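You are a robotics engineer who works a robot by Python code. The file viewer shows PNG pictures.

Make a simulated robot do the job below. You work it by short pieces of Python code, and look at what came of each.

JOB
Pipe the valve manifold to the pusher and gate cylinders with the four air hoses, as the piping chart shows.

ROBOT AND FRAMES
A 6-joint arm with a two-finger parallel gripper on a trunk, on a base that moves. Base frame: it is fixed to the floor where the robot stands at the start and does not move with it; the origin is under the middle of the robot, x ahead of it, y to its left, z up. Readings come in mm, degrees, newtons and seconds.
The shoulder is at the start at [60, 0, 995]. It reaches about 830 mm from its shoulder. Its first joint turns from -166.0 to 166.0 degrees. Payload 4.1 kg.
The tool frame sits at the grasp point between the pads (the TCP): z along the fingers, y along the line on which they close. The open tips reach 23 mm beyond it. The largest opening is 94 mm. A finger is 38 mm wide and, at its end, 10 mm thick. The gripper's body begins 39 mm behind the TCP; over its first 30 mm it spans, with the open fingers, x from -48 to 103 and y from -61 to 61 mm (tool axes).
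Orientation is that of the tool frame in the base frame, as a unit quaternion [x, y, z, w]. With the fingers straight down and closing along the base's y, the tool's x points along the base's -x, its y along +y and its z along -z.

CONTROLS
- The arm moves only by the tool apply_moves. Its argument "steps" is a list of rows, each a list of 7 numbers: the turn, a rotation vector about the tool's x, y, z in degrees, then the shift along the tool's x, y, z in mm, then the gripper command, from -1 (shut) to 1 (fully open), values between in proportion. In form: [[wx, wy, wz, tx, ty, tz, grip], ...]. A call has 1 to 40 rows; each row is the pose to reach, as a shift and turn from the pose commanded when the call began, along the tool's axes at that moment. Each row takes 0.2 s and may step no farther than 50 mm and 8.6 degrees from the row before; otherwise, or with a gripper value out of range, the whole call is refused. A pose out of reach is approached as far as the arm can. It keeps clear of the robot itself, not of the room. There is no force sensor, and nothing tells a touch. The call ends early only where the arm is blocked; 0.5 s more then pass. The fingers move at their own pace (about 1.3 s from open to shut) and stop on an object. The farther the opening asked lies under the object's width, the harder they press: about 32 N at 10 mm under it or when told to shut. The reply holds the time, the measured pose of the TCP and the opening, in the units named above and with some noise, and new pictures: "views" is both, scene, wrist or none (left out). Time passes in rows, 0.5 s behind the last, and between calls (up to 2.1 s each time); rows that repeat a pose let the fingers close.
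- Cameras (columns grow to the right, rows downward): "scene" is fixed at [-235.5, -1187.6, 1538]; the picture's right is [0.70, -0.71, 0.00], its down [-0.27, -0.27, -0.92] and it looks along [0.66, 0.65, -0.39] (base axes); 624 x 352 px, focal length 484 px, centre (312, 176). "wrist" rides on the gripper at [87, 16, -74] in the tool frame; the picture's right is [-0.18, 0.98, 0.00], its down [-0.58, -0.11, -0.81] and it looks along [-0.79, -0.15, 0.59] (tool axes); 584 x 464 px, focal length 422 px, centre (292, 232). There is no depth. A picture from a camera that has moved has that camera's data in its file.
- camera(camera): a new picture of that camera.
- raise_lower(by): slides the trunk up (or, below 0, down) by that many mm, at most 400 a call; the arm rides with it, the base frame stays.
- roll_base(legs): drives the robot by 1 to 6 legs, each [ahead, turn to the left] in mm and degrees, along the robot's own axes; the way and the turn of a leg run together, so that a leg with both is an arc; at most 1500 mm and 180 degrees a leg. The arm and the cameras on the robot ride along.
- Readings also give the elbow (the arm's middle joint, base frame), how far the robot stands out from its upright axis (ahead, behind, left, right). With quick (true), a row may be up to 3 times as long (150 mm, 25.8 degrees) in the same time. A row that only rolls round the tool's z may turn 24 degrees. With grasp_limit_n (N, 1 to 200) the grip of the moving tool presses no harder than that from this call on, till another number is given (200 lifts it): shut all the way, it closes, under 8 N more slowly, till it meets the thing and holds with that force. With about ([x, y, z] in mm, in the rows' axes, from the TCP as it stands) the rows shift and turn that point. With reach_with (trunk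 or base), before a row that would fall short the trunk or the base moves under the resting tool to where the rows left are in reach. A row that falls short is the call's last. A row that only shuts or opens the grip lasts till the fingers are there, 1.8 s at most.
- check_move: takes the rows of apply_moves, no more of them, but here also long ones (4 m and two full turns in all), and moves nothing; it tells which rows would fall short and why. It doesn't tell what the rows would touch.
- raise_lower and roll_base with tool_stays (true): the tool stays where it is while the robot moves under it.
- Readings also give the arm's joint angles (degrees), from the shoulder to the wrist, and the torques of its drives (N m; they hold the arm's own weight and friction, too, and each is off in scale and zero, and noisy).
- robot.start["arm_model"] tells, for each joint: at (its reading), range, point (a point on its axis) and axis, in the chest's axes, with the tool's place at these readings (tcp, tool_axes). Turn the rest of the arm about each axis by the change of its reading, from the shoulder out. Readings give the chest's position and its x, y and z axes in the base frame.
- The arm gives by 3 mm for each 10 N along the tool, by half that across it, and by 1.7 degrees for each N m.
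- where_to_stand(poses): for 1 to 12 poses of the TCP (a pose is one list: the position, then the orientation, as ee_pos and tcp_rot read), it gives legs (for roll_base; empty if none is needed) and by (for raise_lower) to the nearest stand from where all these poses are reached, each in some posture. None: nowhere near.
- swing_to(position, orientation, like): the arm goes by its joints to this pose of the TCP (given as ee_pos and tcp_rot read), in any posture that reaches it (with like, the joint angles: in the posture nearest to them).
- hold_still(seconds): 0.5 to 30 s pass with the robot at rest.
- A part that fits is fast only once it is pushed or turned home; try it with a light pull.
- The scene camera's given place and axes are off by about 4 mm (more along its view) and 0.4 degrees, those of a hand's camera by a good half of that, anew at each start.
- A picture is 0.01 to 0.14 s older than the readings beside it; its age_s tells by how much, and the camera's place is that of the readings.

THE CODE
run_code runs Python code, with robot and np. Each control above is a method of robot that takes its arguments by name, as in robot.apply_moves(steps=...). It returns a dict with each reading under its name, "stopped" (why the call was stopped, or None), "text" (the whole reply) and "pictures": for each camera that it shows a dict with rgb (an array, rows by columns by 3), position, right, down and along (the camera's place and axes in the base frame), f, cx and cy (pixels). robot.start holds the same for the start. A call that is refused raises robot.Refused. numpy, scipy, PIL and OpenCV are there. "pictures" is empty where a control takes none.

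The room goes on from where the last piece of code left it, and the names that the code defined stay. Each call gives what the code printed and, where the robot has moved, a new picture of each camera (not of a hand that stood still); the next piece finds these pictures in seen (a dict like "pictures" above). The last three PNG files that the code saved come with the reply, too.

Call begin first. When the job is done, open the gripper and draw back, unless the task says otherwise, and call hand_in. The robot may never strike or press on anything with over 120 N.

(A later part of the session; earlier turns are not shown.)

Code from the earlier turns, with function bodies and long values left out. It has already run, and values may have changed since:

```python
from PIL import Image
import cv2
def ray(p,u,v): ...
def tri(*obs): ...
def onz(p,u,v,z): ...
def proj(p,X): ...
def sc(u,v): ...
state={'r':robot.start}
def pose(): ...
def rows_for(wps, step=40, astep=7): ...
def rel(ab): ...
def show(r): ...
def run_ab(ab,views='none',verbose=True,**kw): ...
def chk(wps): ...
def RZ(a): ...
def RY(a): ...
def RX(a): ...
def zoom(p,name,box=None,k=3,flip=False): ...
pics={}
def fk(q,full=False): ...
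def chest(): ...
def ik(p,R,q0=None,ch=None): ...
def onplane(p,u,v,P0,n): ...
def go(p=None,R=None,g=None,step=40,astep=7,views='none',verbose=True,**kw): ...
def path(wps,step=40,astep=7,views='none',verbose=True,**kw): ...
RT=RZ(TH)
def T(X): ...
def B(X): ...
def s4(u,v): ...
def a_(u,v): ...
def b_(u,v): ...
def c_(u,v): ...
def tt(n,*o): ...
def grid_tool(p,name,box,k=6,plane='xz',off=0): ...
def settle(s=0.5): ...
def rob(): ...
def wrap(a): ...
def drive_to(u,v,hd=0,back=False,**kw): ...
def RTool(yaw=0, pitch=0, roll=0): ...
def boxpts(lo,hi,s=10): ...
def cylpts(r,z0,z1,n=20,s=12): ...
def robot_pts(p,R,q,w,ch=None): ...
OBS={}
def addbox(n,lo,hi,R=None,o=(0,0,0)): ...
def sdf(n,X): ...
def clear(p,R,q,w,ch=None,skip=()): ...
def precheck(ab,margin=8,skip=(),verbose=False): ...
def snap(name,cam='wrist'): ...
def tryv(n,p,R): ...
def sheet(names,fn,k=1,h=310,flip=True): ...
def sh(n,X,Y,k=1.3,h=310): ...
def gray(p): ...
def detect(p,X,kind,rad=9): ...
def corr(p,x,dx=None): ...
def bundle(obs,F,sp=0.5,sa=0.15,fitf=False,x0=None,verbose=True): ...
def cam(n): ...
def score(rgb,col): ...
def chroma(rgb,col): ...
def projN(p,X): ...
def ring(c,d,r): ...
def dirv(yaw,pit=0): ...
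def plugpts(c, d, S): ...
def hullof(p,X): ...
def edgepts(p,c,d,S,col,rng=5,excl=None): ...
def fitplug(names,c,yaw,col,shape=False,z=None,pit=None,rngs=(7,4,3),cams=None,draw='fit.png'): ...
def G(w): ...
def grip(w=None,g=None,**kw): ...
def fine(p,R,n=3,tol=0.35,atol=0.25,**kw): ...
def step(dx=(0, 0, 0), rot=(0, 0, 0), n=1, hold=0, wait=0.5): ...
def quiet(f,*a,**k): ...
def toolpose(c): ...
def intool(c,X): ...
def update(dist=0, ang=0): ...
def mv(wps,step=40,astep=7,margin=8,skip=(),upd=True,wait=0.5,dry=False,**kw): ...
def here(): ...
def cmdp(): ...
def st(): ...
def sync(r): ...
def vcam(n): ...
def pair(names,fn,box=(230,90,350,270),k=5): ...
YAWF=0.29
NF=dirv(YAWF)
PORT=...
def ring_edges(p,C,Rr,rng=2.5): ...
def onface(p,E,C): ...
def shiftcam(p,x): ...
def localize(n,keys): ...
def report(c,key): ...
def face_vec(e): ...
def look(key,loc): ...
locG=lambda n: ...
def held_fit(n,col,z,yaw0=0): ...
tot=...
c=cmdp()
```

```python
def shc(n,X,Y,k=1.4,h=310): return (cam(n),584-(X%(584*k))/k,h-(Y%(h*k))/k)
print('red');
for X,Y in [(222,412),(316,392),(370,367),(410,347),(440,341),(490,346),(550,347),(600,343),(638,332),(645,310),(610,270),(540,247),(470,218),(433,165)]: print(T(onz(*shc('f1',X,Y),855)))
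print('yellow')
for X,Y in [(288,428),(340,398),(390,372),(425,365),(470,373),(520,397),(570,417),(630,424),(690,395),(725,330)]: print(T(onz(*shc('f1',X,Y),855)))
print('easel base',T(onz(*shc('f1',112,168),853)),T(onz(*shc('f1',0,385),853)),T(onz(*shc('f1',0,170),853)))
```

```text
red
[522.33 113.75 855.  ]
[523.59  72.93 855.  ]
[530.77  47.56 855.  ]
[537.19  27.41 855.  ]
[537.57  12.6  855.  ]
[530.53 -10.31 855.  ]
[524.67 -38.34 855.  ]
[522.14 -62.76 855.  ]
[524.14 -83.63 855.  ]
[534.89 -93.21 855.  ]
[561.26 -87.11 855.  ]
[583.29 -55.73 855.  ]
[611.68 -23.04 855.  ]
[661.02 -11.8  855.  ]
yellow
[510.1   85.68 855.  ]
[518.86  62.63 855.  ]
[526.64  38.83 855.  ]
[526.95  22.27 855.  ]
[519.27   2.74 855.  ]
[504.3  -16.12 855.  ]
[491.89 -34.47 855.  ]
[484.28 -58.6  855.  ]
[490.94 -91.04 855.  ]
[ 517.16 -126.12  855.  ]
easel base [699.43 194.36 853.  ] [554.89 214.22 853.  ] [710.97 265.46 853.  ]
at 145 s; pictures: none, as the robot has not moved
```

```python
mv([([525,-45,930],RTool(95),G(17))],margin=5)
mv([([525,-45,895],)],margin=5,step=15);snap('f3')
p=cam('f3');im=cv2.resize(p['rgb'],None,fx=2,fy=2,interpolation=cv2.INTER_CUBIC)
def foot(im,p,c,R,w,z,k=2):
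    for s in (-1,1):
        X=np.array([[19,s*w/2,0],[19,s*(w/2+10),0],[-19,s*(w/2+10),0],[-19,s*w/2,0]]);X=c+R.apply(X);X[:,2]=z
        cv2.polylines(im,[(projN(p,B(X))*k).astype(np.int32)],True,(0,255,255),1,cv2.LINE_AA)
tp,tR=toolpose(p);foot(im,p,tp,tR,17,854);Image.fromarray(im).save('a.png')
```

```text
clearance (54.8, 'fing', 'table', 3)
t 147.2 uvz [524.45 -44.28 928.71] err [-0.55  0.72 -1.29] aerr [ 0.32 -0.18  0.19] w 17.1 J [32.2, 28.5, 0.0, 128.7, 0.6, 22.6, -127.4] cz 1144.4
  clearance (19.7, 'fing', 'table', 2)
t 148.8 uvz [525.32 -44.63 895.61] err [0.32 0.37 0.61] aerr [ 0.29 -0.04  0.21] w 17.1 J [32.2, 34.4, 0.0, 127.8, 0.8, 17.6, -127.6] cz 1144.4
at 149 s; pictures: scene, wrist, a.png
```

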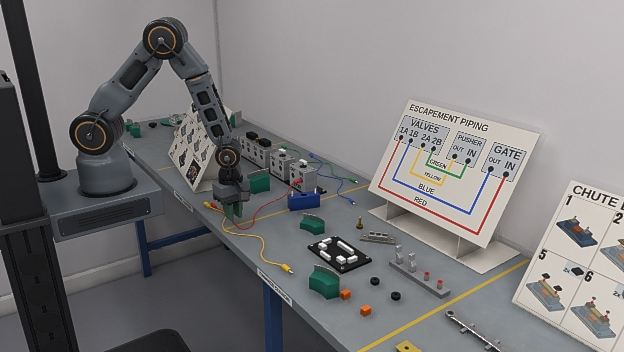

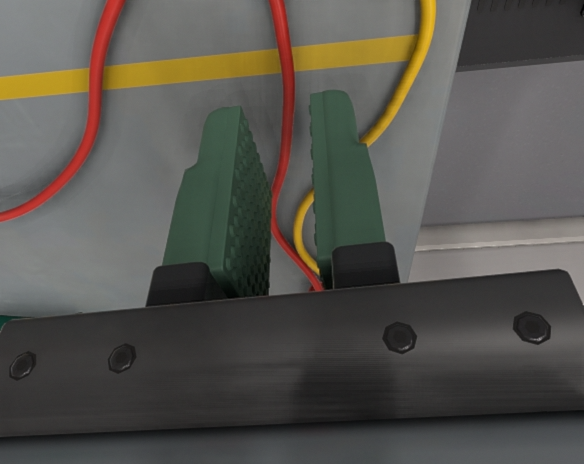

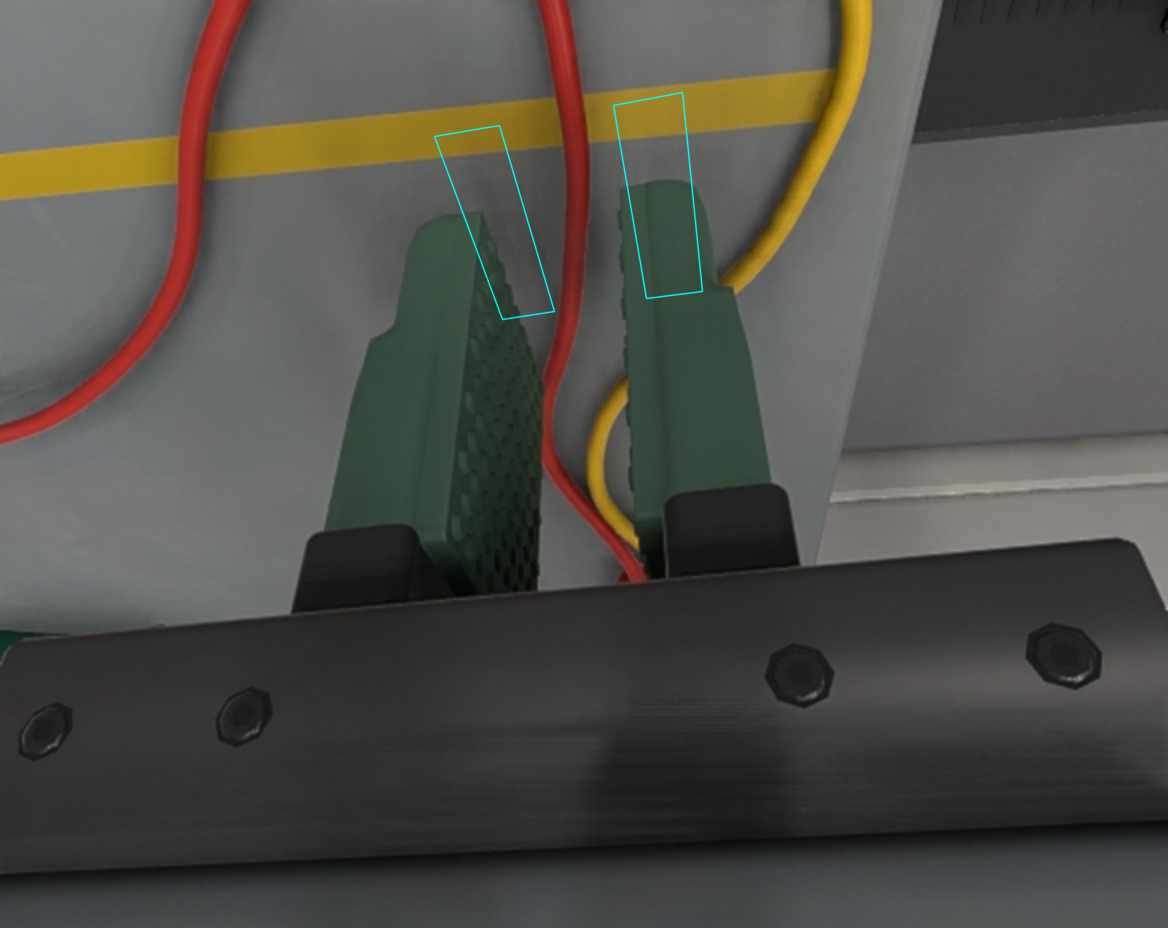

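```python
mv([([527,-47,882],RTool(88))],margin=2,step=8)
mv([([527,-47,875.8],)],margin=-1,step=3);print(state['r']['joint torques'])
grip(w=7)
mv([([545,-50,875.8],RTool(80)),([585,-60,875.8],RTool(65))],margin=-2,step=6,astep=3,upd=False)
zoom(snap('sc','scene'),'b.png',box=(180,150,330,270),k=7)
```

```text
clearance (6.8, 'fing', 'table', 1)
t 150.0 uvz [527.33 -46.7  881.11] err [ 0.33  0.3  -0.89] aerr [ 0.02  0.16 -0.47] w 17.1 J [32.1, 37.3, 0.0, 126.3, -0.3, 16.4, -120.1] cz 1144.4
  clearance (0.6, 'fing', 'table', 2)
t 151.3 uvz [527.34 -46.19 875.61] err [ 0.34  0.81 -0.19] aerr [ 0.01  0.12 -0.36] w 17.1 J [32.1, 38.4, 0.0, 125.9, -0.3, 15.7, -120.1] cz 1144.4
[-1.48, -15.29, 0.34, -2.9, 0.04, 0.08, -0.02]
grip 6.4
  clearance (0.5, 'fing', 'table', 0)
t 155.8 uvz [584.16 -59.45 876.41] err [-0.84  0.55  0.61] aerr [-0.31  0.1  -0.32] w 6.5 J [29.4, 43.0, 0.0, 113.8, -0.2, 23.5, -94.3] cz 1144.4
at 157 s; pictures: scene, wrist, b.png
```

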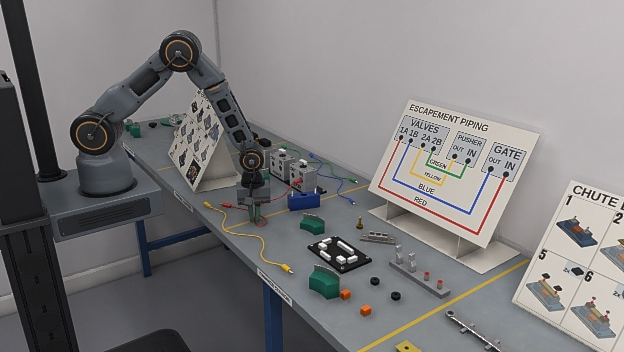

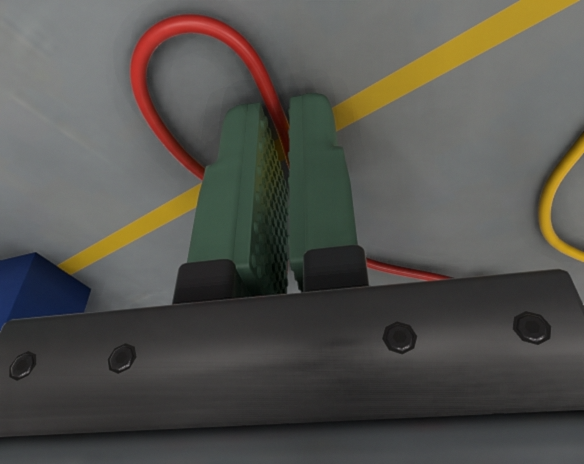

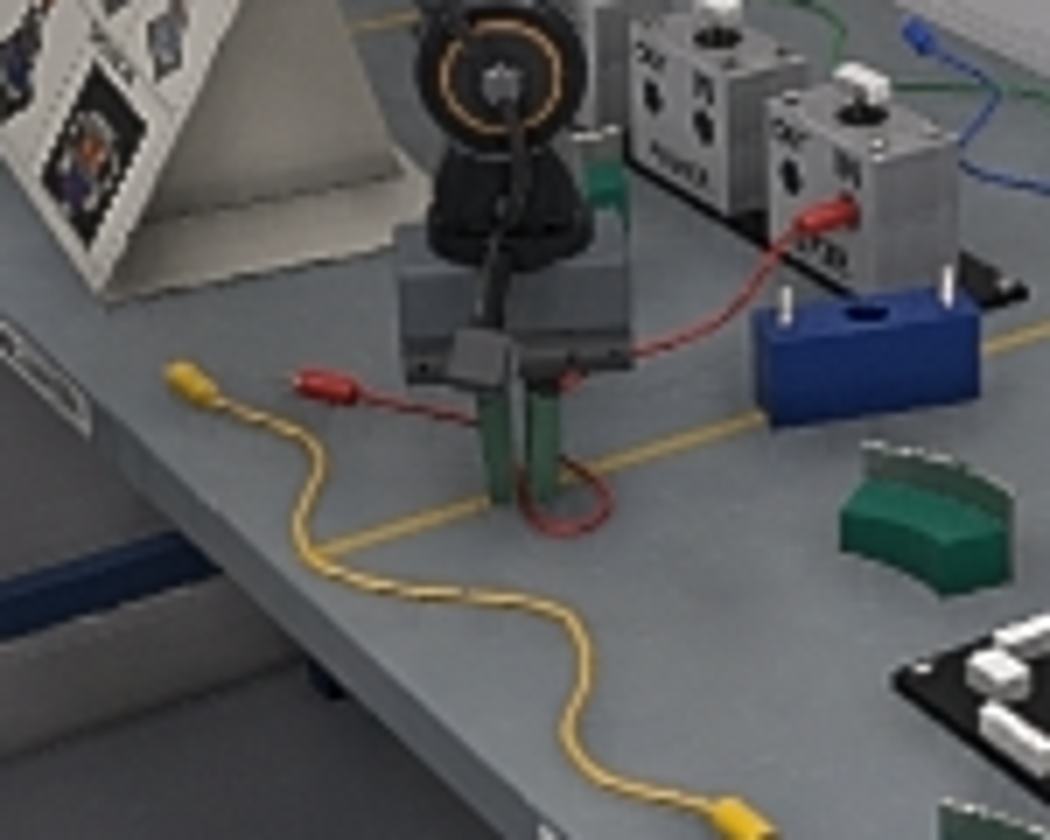

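```python
grip(w=16)
c=cmdp();mv([([c[0],c[1],900],),([c[0]-10,c[1],960],None,G(40))],margin=-2,step=12)
mv([([530,0,990],RTool(70))]);snap('f4')
mv([([480,50,1020],RTool(0))]);snap('f5')
sheet(['f4','f5'],'s.png',1.4)
```

```text
grip 16.6
  clearance (8.7, 'fing', 'table', 0)
t 161.2 uvz [575.17 -58.66 959.61] err [ 0.17  1.34 -0.39] aerr [-0.31  0.1  -0.32] w 40.4 J [29.9, 29.2, 0.0, 117.9, -0.2, 33.2, -94.8] cz 1144.4
  clearance (94.7, 'fing', 'table', 0)
t 162.7 uvz [530.53   0.15 989.91] err [ 0.53  0.15 -0.09] aerr [-0.01  0.26 -0.15] w 40.4 J [24.9, 16.1, 0.0, 132.3, -0.4, 31.7, -94.4] cz 1144.4
  clearance (117.5, 'fing', 'table', 0)
t 165.7 uvz [ 481.     49.52 1021.61] err [ 1.   -0.48  1.61] aerr [ 0.11 -0.01 -0.3 ] w 40.4 J [19.8, 1.7, 0.0, 144.2, 0.0, 33.9, -19.7] cz 1144.4
at 166 s; pictures: scene, wrist, s.png
```

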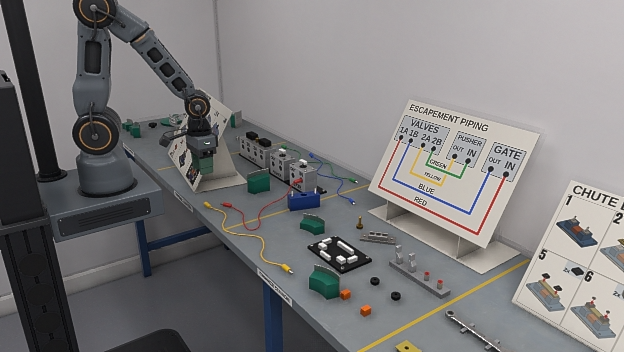

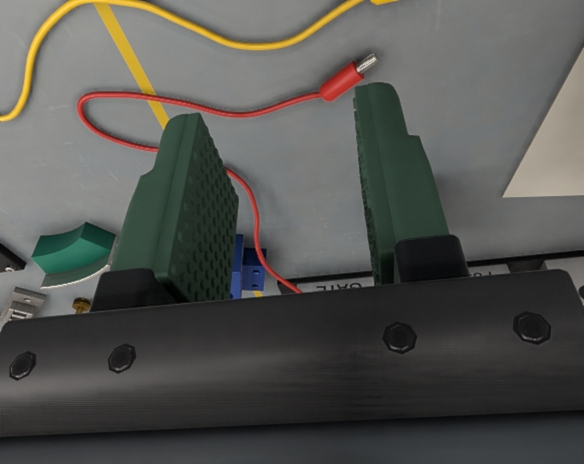

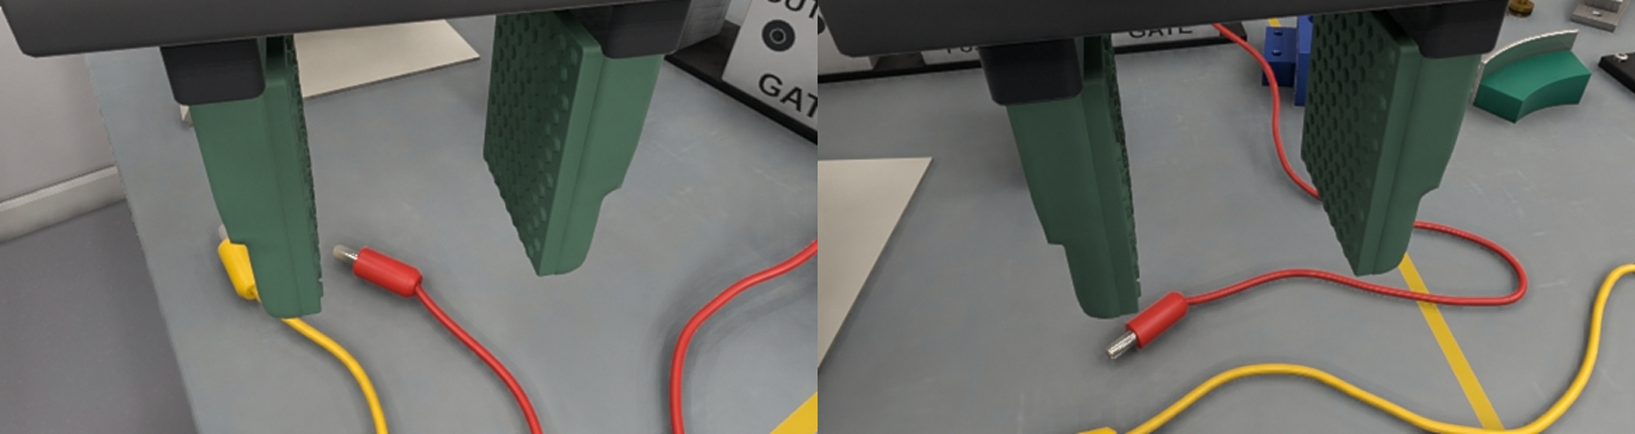

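```python
mv([([490,80,1200],RTool(0)),([490,134,1330],RTool(0))])
r=drive_to(290,520);print(r['text'])
```

```text
clearance (150.2, 'body', 'board', 0)
t 168.4 uvz [ 490.87  130.33 1327.21] err [ 0.87 -3.67 -2.79] aerr [-0.11  0.01  0.27] w 40.4 J [1.8, -20.6, 0.0, 107.7, 0.0, 92.9, -1.3] cz 1144.4
[[0, 73.23557969007237], [403.20154887454464, 0], [0, -73.13557969007236]]
None (np.float64(281.86873613412575), np.float64(523.2794144528815), 0.7000000000000011)
time_s: 177.1
ee_pos: [685.3, 402.7, 1326.1]
tcp_rot: [0.087, 0.996, 0.0, 0.001]
grip_width: 40.4
joint angles: [1.7, -20.7, 0.0, 107.8, 0.0, 92.8, -1.2]
joint torques: [-1.59, -4.28, 0.37, -7.18, 0.03, 0.1, 0.01]
elbow: [356.4, 468.9, 1451.7]
trunk travel left (down, up): [-575.0, 15.0]
robot x, y, heading: [371.7, 463.8, -9.7]
stands out: [367.0, 257.0, 268.0, 268.0]
chest position: [370.5, 462.9, 1145.1]
chest axes: [[0.9863, -0.1648, 0.0], [0.1648, 0.9863, -0.0001], [0.0, 0.0001, 1.0]]
at 177 s; pictures: scene, wrist
```

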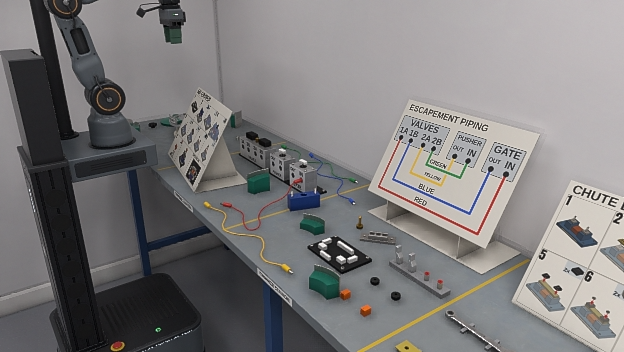

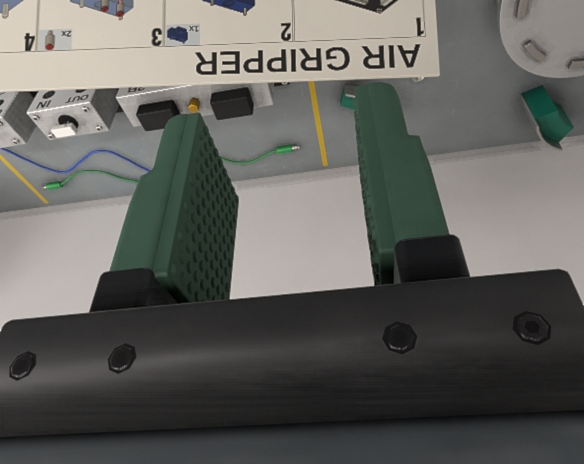

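```python
settle()
mv([([600,430,1330],RTool(0),1.0)]);snap('v1')
mv([([700,370,1250],RTool(0,-12))]);snap('v2')
mv([([760,370,1200],RTool(0,-25))]);snap('v3')
mv([([720,540,1250],RTool(0,-20))]);snap('v4')
sheet(['v1','v2','v3','v4'],'s.png',1.4)
```

```text
clearance (195.4, 'fing', 'board', 1)
t 179.3 uvz [ 597.81  429.04 1330.51] err [-2.19 -0.96  0.51] aerr [0.13 0.22 0.04] w 93.9 J [21.4, -17.9, 0.0, 104.9, -0.1, 93.1, -20.5] cz 1145.1
  clearance (104.6, 'fing', 'board', 3)
t 181.4 uvz [ 700.48  371.53 1246.91] err [ 0.48  1.53 -3.09] aerr [ 0.04 -0.01  0.11] w 93.9 J [22.2, 9.4, 0.0, 91.5, -4.3, 90.4, -20.8] cz 1145.1
  clearance (78.2, 'fing', 'board', 1)
t 182.8 uvz [ 761.07  375.43 1198.91] err [ 1.07  5.43 -1.09] aerr [-0.1  -0.17  0.16] w 93.9 J [17.9, 28.2, 0.0, 75.6, -7.0, 100.2, -16.6] cz 1145.1
  clearance (80.8, 'fing', 'board', 0)
t 184.7 uvz [ 717.07  539.28 1251.51] err [-2.93 -0.72  1.51] aerr [ 0.05 -0.23  0.09] w 93.9 J [-0.8, 11.5, 0.0, 89.3, 0.6, 99.0, 1.7] cz 1145.1
at 185 s; pictures: scene, wrist, s.png
```

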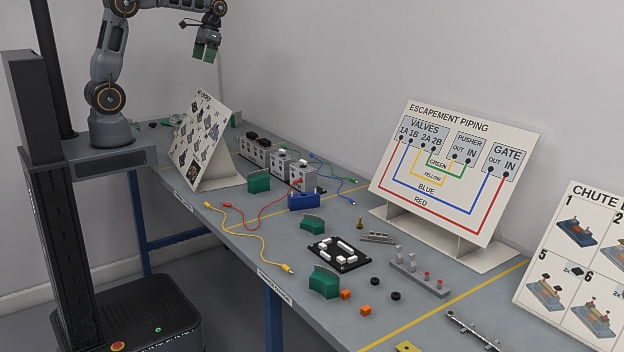

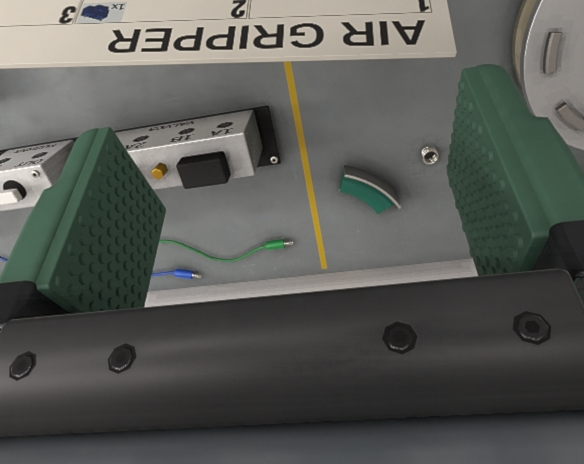

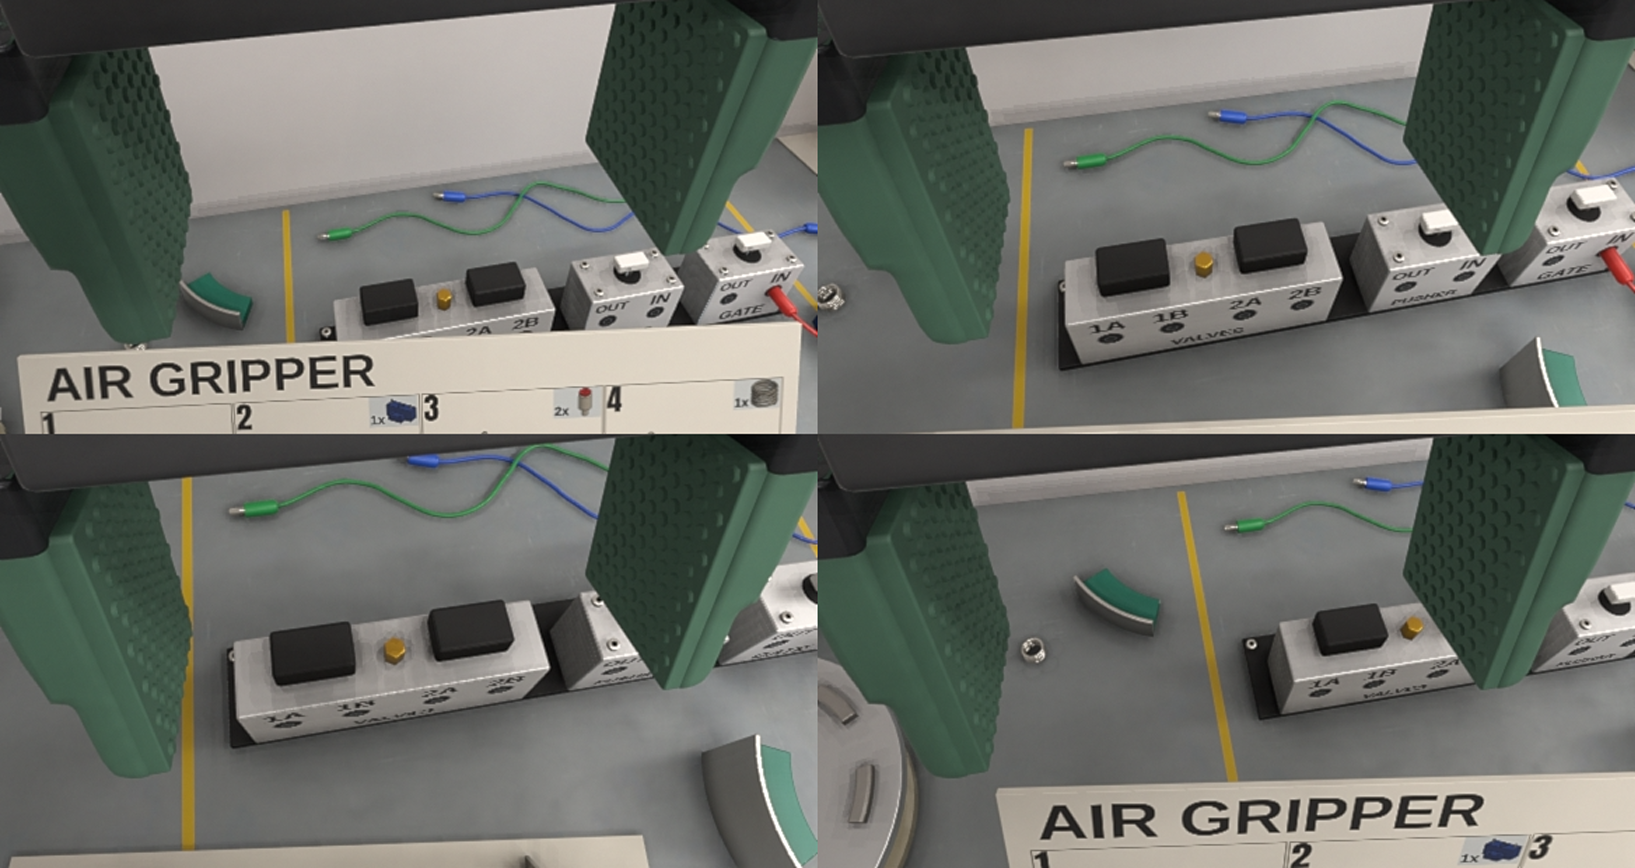

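```python
tt('easel TL',shc('v1',17,355),shc('v4',996,788))
tt('easel TR',shc('v1',799,323),(cam('o4'),100+581/4,40+168/4),(cam('o3'),180+1030/4,515/4))
PF0=PORT['PO']
for n,o in {'1A':[('v2',1109,339),('v3',288,723),('v4',1320,692)],'1B':[('v2',1172,328),('v3',355,712),('v4',1373,683)],'2A':[('v2',1244,314),('v3',436,699),('v4',1437,674)],'2B':[('v2',1302,305),('v3',499,689)]}.items():
    print(n,[T(onplane(*shc(*a),B(PF0),B(NF))) for a in o])
tt('valve FL top',shc('v2',1069,322),shc('v3',238,715),shc('v4',1280,678))
tt('valve FR top',shc('v2',1340,279),shc('v3',549,667))
tt('easel base back R',shc('v3',640,836),(cam('o3'),180+858/4,166/4))
print('base back',T(onz(*shc('v3',40,856),853)),T(onz(*shc('v3',640,836),853)))
zoom(pics['v2'],'a.png',box=(190,40,430,170),k=6,flip=True)
```

```text
easel TL [ 720.23  616.97 1113.26] [0.03, 0.03]
easel TR [ 659.37  199.65 1115.46] [1.02, 0.03, 1.05]
1A [array([803.72, 428.37, 900.26]), array([803.74, 425.24, 907.25]), array([803.73, 428.21, 902.84])]
1B [array([803.96, 382.33, 899.92]), array([803.96, 381.85, 906.79]), array([803.95, 384.32, 903.64])]
2A [array([804.23, 327.92, 902.23]), array([804.24, 327.1 , 905.35]), array([804.23, 327.95, 899.86])]
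2B [array([804.46, 282.28, 899.75]), array([804.46, 282.54, 903.86])]
valve FL top [817.18 456.62 906.17] [1.82, 2.94, 1.78]
valve FR top [806.   256.16 933.51] [1.6, 1.6]
easel base back R [700.42 195.33 854.43] [0.87, 0.87]
base back [757.5  592.54 853.  ] [699.74 195.35 853.  ]
at 185 s; pictures: a.png
```

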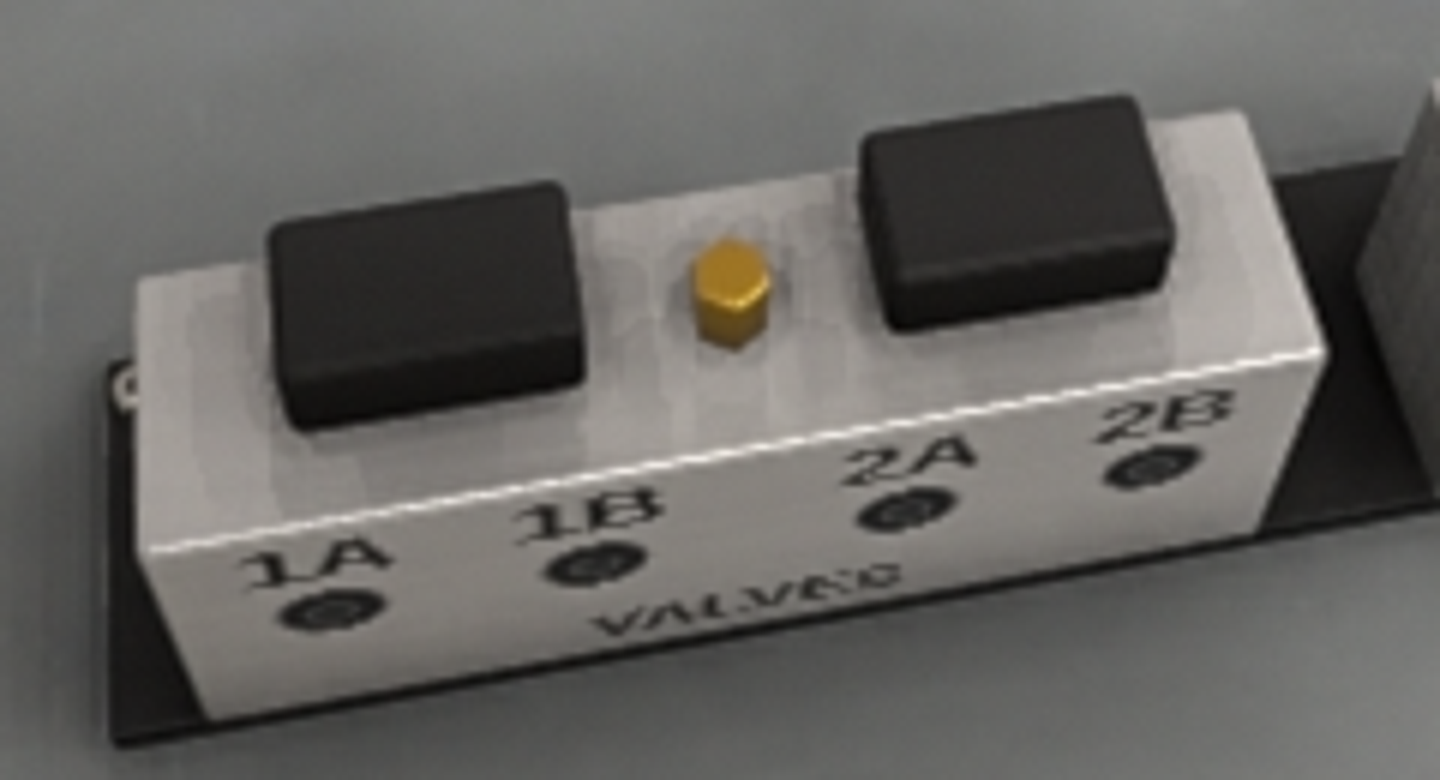

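```python
addbox('board',[-4,0,-305],[2,424,0],RZ(-8.3)*RY(30),[659.4,198.5,1116])
addbox('ebase',[-155,0,-264],[41,424,-259],RZ(-8.3),[659.4,198.5,1116])
OBS.pop('esup')
for i,y in enumerate((45,365)):
    addbox('esup%d'%i,[-90,y,-150],[0,y+14,0],RZ(-8.3)*RY(-30),[0,0,0])
# supports as wedges, modelled by stacked boxes
OBS.pop('esup0');OBS.pop('esup1')
for i,y in enumerate((45,365)):
    for j,(z1,xb) in enumerate([(-215,30),(-170,5),(-125,-20),(-80,-45)]):
        addbox(f'esup{i}{j}',[-120+25*j,y,z1-47],[xb,y+16,z1],RZ(-8.3),[659.4,198.5,1116])
addbox('gate',[805,-6,852],[856,89,935]);addbox('push',[804.5,124,852],[855,219,935]);addbox('valv',[803.5,255,852],[855,456,935])
addbox('knobs',[822,24,935],[839,189,961]);addbox('sol',[817,280,935],[850,430,957]);addbox('gblk',[660,92,852],[748,138,922])
addbox('gblk3',[865,545,852],[925,630,915]);addbox('disc',[680,680,852],[880,900,900])
def chest_at(u,v,z=1145,hd=0): return B([u,v,z]),(RT*RZ(hd)).as_matrix()
def evalpose(p,R,ch,q0=(20,30,0,95,0,50,150),w=12,n=3):
    q,e=ik(B(p),R,q0,ch);return q.round(0),round(e,1),clear(B(p),R,q,w,ch)[:n]
for cu,cv,cz in [(282,523,1145),(350,523,1145),(350,523,1160),(380,523,1160)]:
    print('stand',cu,cv,cz)
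    for pv in (428,328,282):
        print('  ',pv,*evalpose([765,pv,917],RTool(-180),chest_at(cu,cv,cz),n=4))
```

```text
stand 282 523 1145
   428 [ 13.  40.   0. 109.   0.  31. 167.] 0.0 [(16.2, 'fore', 'board'), (18.5, 'fing', 'valv'), (20.0, 'cam', 'sol'), (23.0, 'body', 'sol')]
   328 [ 25.  43.   0. 101.   0.  36. 155.] 0.0 [(18.5, 'fing', 'valv'), (18.6, 'fore', 'board'), (20.0, 'cam', 'sol'), (23.0, 'body', 'sol')]
   282 [ 30.  46.   0.  96.   0.  38. 150.] 0.0 [(18.5, 'fing', 'valv'), (20.0, 'cam', 'sol'), (20.3, 'fore', 'board'), (23.0, 'body', 'sol')]
stand 350 523 1145
   428 [ 15.  33.   0. 124.   0.  24. 165.] 0.0 [(18.5, 'fing', 'valv'), (20.0, 'cam', 'sol'), (20.7, 'fore', 'board'), (23.0, 'body', 'sol')]
   328 [ 29.  37.   0. 115.   0.  28. 151.] 0.0 [(18.5, 'fing', 'valv'), (20.0, 'cam', 'sol'), (23.0, 'body', 'sol'), (23.0, 'body', 'valv')]
   282 [ 34.  39.   0. 110.   0.  31. 146.] 0.0 [(18.5, 'fing', 'valv'), (20.0, 'cam', 'sol'), (23.0, 'body', 'sol'), (23.0, 'body', 'valv')]
stand 350 523 1160
   428 [ 15.  35.   0. 123.   0.  22. 165.] 0.0 [(18.5, 'fing', 'valv'), (20.0, 'cam', 'sol'), (22.5, 'fore', 'board'), (23.0, 'body', 'sol')]
   328 [ 29.  39.   0. 115.   0.  26. 151.] 0.0 [(18.5, 'fing', 'valv'), (20.0, 'cam', 'sol'), (23.0, 'body', 'sol'), (23.0, 'body', 'valv')]
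   282 [ 34.  41.   0. 110.   0.  29. 146.] 0.0 [(18.5, 'fing', 'valv'), (20.0, 'cam', 'sol'), (23.0, 'body', 'sol'), (23.0, 'body', 'valv')]
stand 380 523 1160
   428 [ 16.  33.   0. 129.   0.  18. 164.] 0.0 [(18.5, 'fing', 'valv'), (20.0, 'cam', 'sol'), (23.0, 'body', 'sol'), (23.0, 'body', 'valv')]
   328 [ 31.  36.   0. 121.   0.  23. 149.] 0.0 [(18.5, 'fing', 'valv'), (20.0, 'cam', 'sol'), (23.0, 'body', 'sol'), (23.0, 'body', 'valv')]
   282 [ 37.  39.   0. 115.   0.  26. 143.] 0.0 [(18.5, 'fing', 'valv'), (20.0, 'cam', 'sol'), (23.0, 'body', 'sol'), (23.0, 'body', 'valv')]
at 185 s; pictures: none, as the robot has not moved
```

```python
mv([([660,523,1280],RTool(0))])
r=robot.roll_base(legs=[[68,0]]);sync(r);print(r['stopped'],rob())
r=robot.raise_lower(by=10);settle();st()
mv([([780,480,1230],RTool(-40)),([820,450,1150],RTool(-65))],margin=15)
mv([([815,420,1030],RTool(-60))],margin=15,step=25);snap('w1')
mv([([810,360,1020],RTool(-45))],margin=15,step=25);snap('w2')
sheet(['w1','w2'],'s.png',1.4)
```

```text
clearance (115.4, 'fing', 'board', 0)
t 186.2 uvz [ 660.97  521.97 1279.31] err [ 0.97 -1.03 -0.69] aerr [ 0.11 -0.01 -0.07] w 93.9 J [1.5, -10.3, 0.0, 106.9, -0.1, 83.5, -0.6] cz 1145.1
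None (np.float64(349.5389690676911), np.float64(524.617164323753), 1.200000000000001)
t 188.6 uvz [ 728.63  525.03 1291.01] err [0. 0. 0.] aerr [0. 0. 0.] w 93.9 J [1.5, -10.2, 0.0, 106.6, -0.1, 83.7, -0.6] cz 1154.4
  clearance (61.4, 'fing', 'board', 8)
t 191.6 uvz [ 821.36  449.63 1148.71] err [ 1.36 -0.37 -1.29] aerr [0.32 0.04 0.22] w 93.9 J [11.8, 12.8, 0.0, 105.1, 0.0, 62.5, 54.6] cz 1154.4
  clearance (46.9, 'cam', 'board', 4)
t 193.5 uvz [ 815.96  420.89 1027.41] err [ 0.96  0.89 -2.59] aerr [-0.37  0.26  0.06] w 93.9 J [16.0, 24.1, 0.0, 112.4, 0.5, 43.5, 44.9] cz 1154.4
  clearance (30.0, 'cam', 'board', 2)
t 195.1 uvz [ 810.72  360.25 1020.01] err [0.72 0.25 0.01] aerr [-0.15 -0.05 -0.22] w 93.9 J [23.7, 27.1, 0.0, 109.4, 0.0, 43.3, 22.3] cz 1154.4
at 195 s; pictures: scene, wrist, s.png
```

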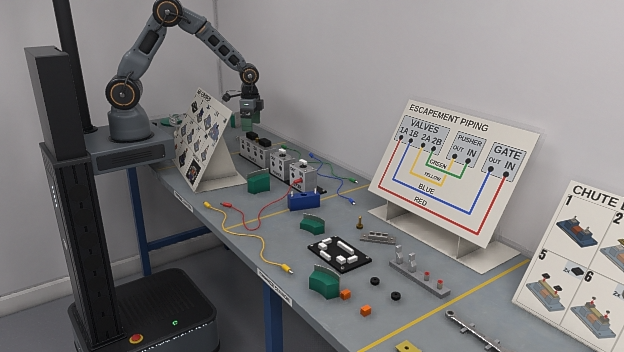

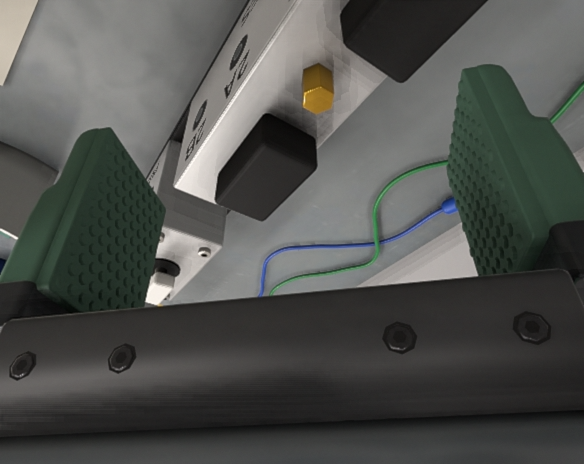

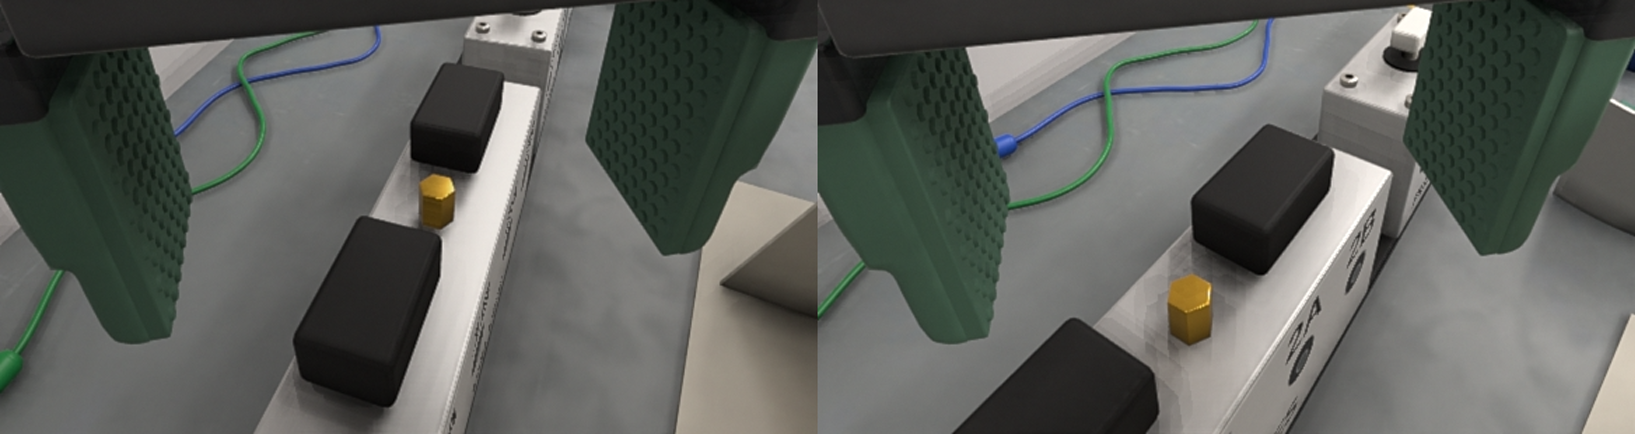

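```python
def tryv(n,wps,margin=14):
    try:
        mv(wps,margin=margin,step=20);snap(n)
    except RuntimeError as e: print(n,e)
tryv('w3',[([822,330,1015],RTool(-15,-6)),([815,310,1000],RTool(5,-10))])
tryv('w4',[([824,360,1000],RTool(5,-10))])
tryv('w5',[([828,405,1000],RTool(5,-12))])
tryv('w6',[([805,240,1000],RTool(20,-5))])
sheet([n for n in ['w3','w4','w5','w6'] if n in pics],'s.png',1.4)
```

```text
clearance (16.8, 'fing', 'sol', 7)
t 197.6 uvz [815.35 306.8  999.81] err [ 0.35 -3.2  -0.19] aerr [-0.09  0.11 -0.11] w 93.9 J [27.6, 37.2, 0.0, 96.6, -6.4, 55.0, -27.6] cz 1154.4
  clearance (16.8, 'fing', 'sol', 2)
t 199.2 uvz [823.32 358.08 998.41] err [-0.68 -1.92 -1.59] aerr [-0.09  0.11 -0.11] w 93.9 J [21.7, 35.5, 0.0, 99.8, -5.4, 54.0, -22.2] cz 1154.4
  clearance (16.3, 'fing', 'sol', 2)
t 200.7 uvz [ 826.05  405.25 1000.61] err [-1.95  0.25  0.61] aerr [ 0.32 -0.3   0.05] w 93.9 J [15.7, 34.5, 0.0, 101.5, -5.1, 55.0, -16.3] cz 1154.4
  clearance (14.3, 'fing', 'knobs', 8)
t 203.4 uvz [ 803.41  241.68 1001.61] err [-1.59  1.68  1.61] aerr [0.26 0.08 0.08] w 93.9 J [35.6, 37.7, 0.0, 94.8, -5.4, 50.2, -51.0] cz 1154.4
at 203 s; pictures: scene, wrist, s.png
```

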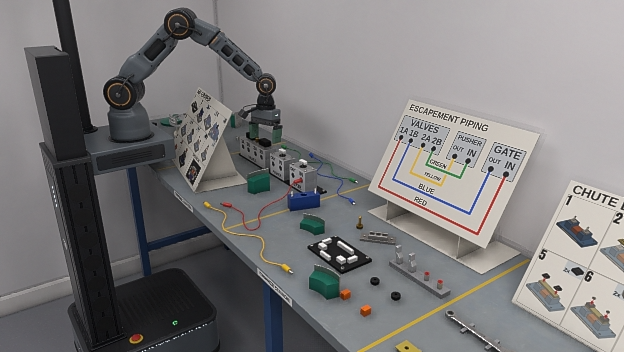

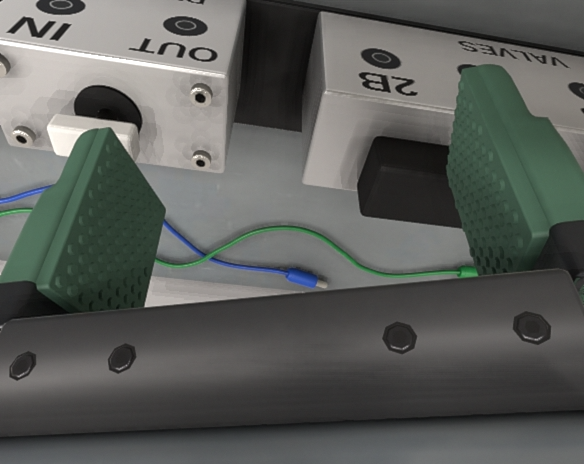

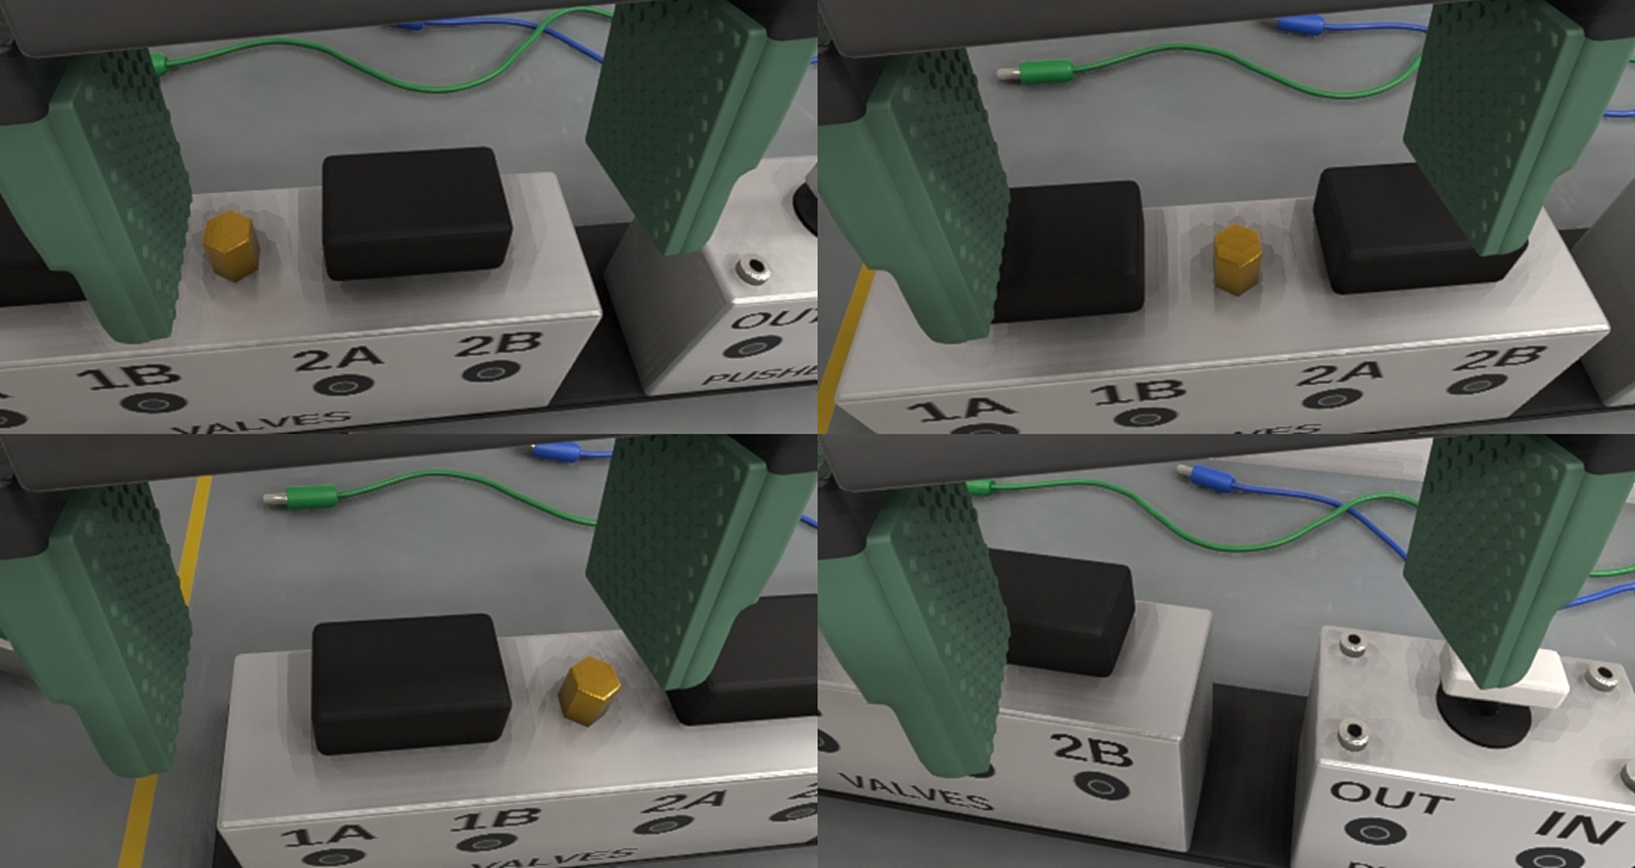

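```python
mv([([830,250,1080],RTool(0)),([830,300,1180],RTool(-60),G(12)),([800,380,1150],RTool(-130)),([780,428,1100],RTool(-180+YAWF))],margin=15)
mv([([768,428,1000],)],margin=15,step=20);snap('b1')
zoom(snap('sc','scene'),'b.png',box=(170,40,330,200),k=6)
```

```text
clearance (28.3, 'cam', 'board', 0)
t 210.8 uvz [ 779.18  429.08 1101.61] err [-0.82  1.08  1.61] aerr [-0.23  0.02 -0.24] w 12.2 J [15.9, 10.4, 0.0, 117.0, -0.1, 52.5, 164.7] cz 1154.4
  clearance (23.5, 'ebox', 'board', 4)
t 212.8 uvz [ 767.8   427.91 1001.91] err [-0.2  -0.09  1.91] aerr [-0.07  0.01 -0.07] w 12.2 J [16.6, 21.1, 0.0, 123.7, -0.1, 35.1, 164.1] cz 1154.4
at 213 s; pictures: scene, wrist, b.png
```

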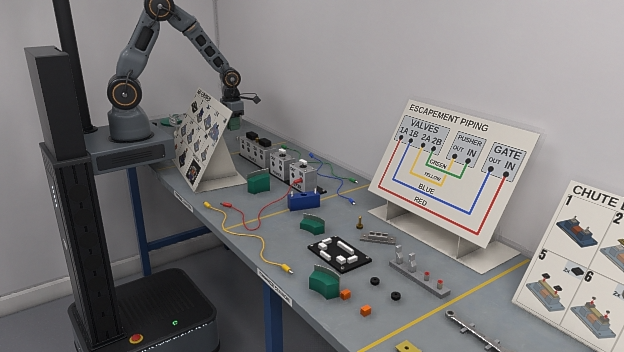

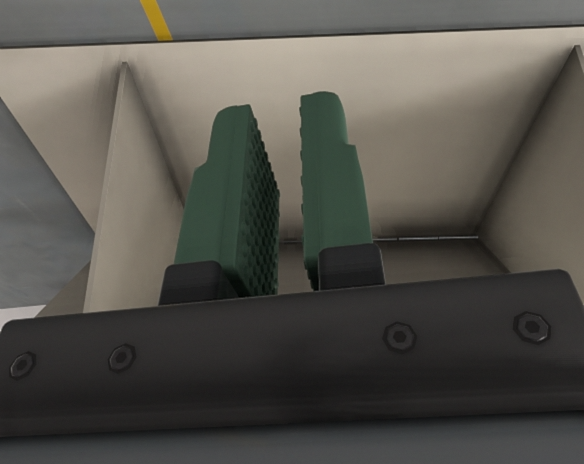

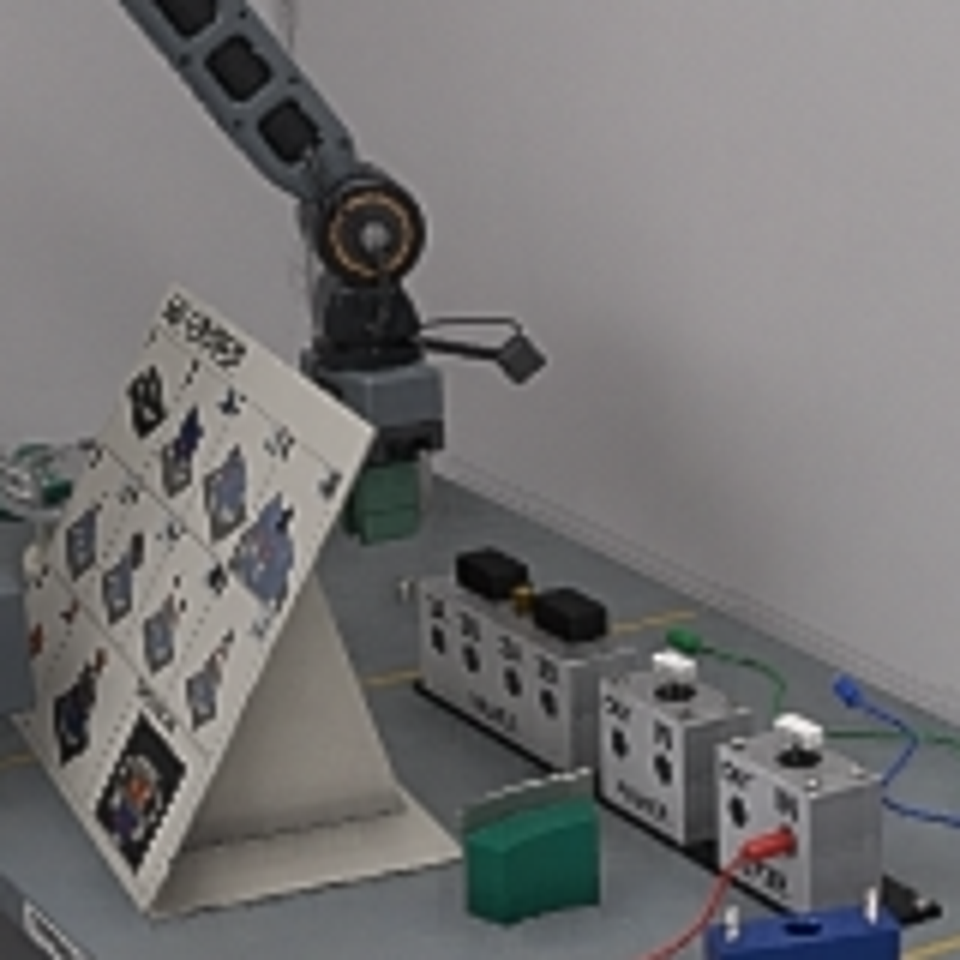

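```python
print(T(onz(cam('b1'),124,62,855)),T(onz(cam('b1'),577,45,855)))
mv([([768,428,950],)],margin=12,step=15);snap('b2');print(state['r']['joint torques'])
mv([([768,428,917],)],margin=12,step=10);snap('b3');print(state['r']['joint torques'])
mv([([770,382,917],)],margin=12,step=15);snap('b4');print(state['r']['joint torques'])
mv([([770,328,917],)],margin=12,step=15);snap('b5');print(state['r']['joint torques'])
mv([([770,282,917],)],margin=12,step=15);snap('b6');print(state['r']['joint torques'])
sheet(['b3','b4','b5','b6'],'s.png',1.4,flip=False)
```

```text
[737.58 528.49 855.  ] [702.12 279.86 855.  ]
  clearance (17.1, 'fing', 'valv', 3)
t 214.6 uvz [769.26 427.16 949.51] err [ 1.26 -0.84 -0.49] aerr [ 0.08  0.11 -0.04] w 12.2 J [16.6, 29.3, 0.0, 123.3, -0.2, 27.3, 164.2] cz 1154.4
[-1.61, -14.99, 0.37, -4.12, 0.06, 0.06, 0.0]
  clearance (15.9, 'fing', 'valv', 1)
t 216.2 uvz [767.59 427.97 916.01] err [-0.41 -0.03 -0.99] aerr [ 0.06  0.07 -0.03] w 12.2 J [16.6, 34.9, 0.0, 122.6, -0.2, 22.4, 164.2] cz 1154.4
[-1.52, -15.59, 0.41, -3.62, 0.05, 0.05, 0.0]
  clearance (14.1, 'fing', 'valv', 3)
t 217.9 uvz [771.11 381.65 916.91] err [ 1.11 -0.35 -0.09] aerr [ 0.04  0.05 -0.02] w 12.2 J [23.1, 36.4, 0.0, 118.9, -0.2, 24.6, 157.6] cz 1154.4
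[-1.57, -16.08, 0.39, -3.78, 0.02, 0.05, 0.02]
  clearance (13.9, 'fing', 'valv', 0)
t 219.6 uvz [771.05 326.02 916.51] err [ 1.05 -1.98 -0.49] aerr [ 0.03  0.04 -0.02] w 12.2 J [30.2, 38.6, 0.0, 113.8, -0.1, 27.5, 150.5] cz 1154.4
[-1.57, -17.02, 0.4, -4.04, 0.01, 0.02, 0.02]
  clearance (13.9, 'fing', 'valv', 0)
t 221.3 uvz [770.   281.91 916.61] err [-0.   -0.09 -0.39] aerr [ 0.03  0.03 -0.01] w 12.2 J [35.4, 41.2, 0.0, 108.4, -0.1, 30.3, 145.3] cz 1154.4
[-1.51, -17.9, 0.45, -4.37, 0.05, 0.05, 0.01]
at 221 s; pictures: scene, wrist, s.png
```

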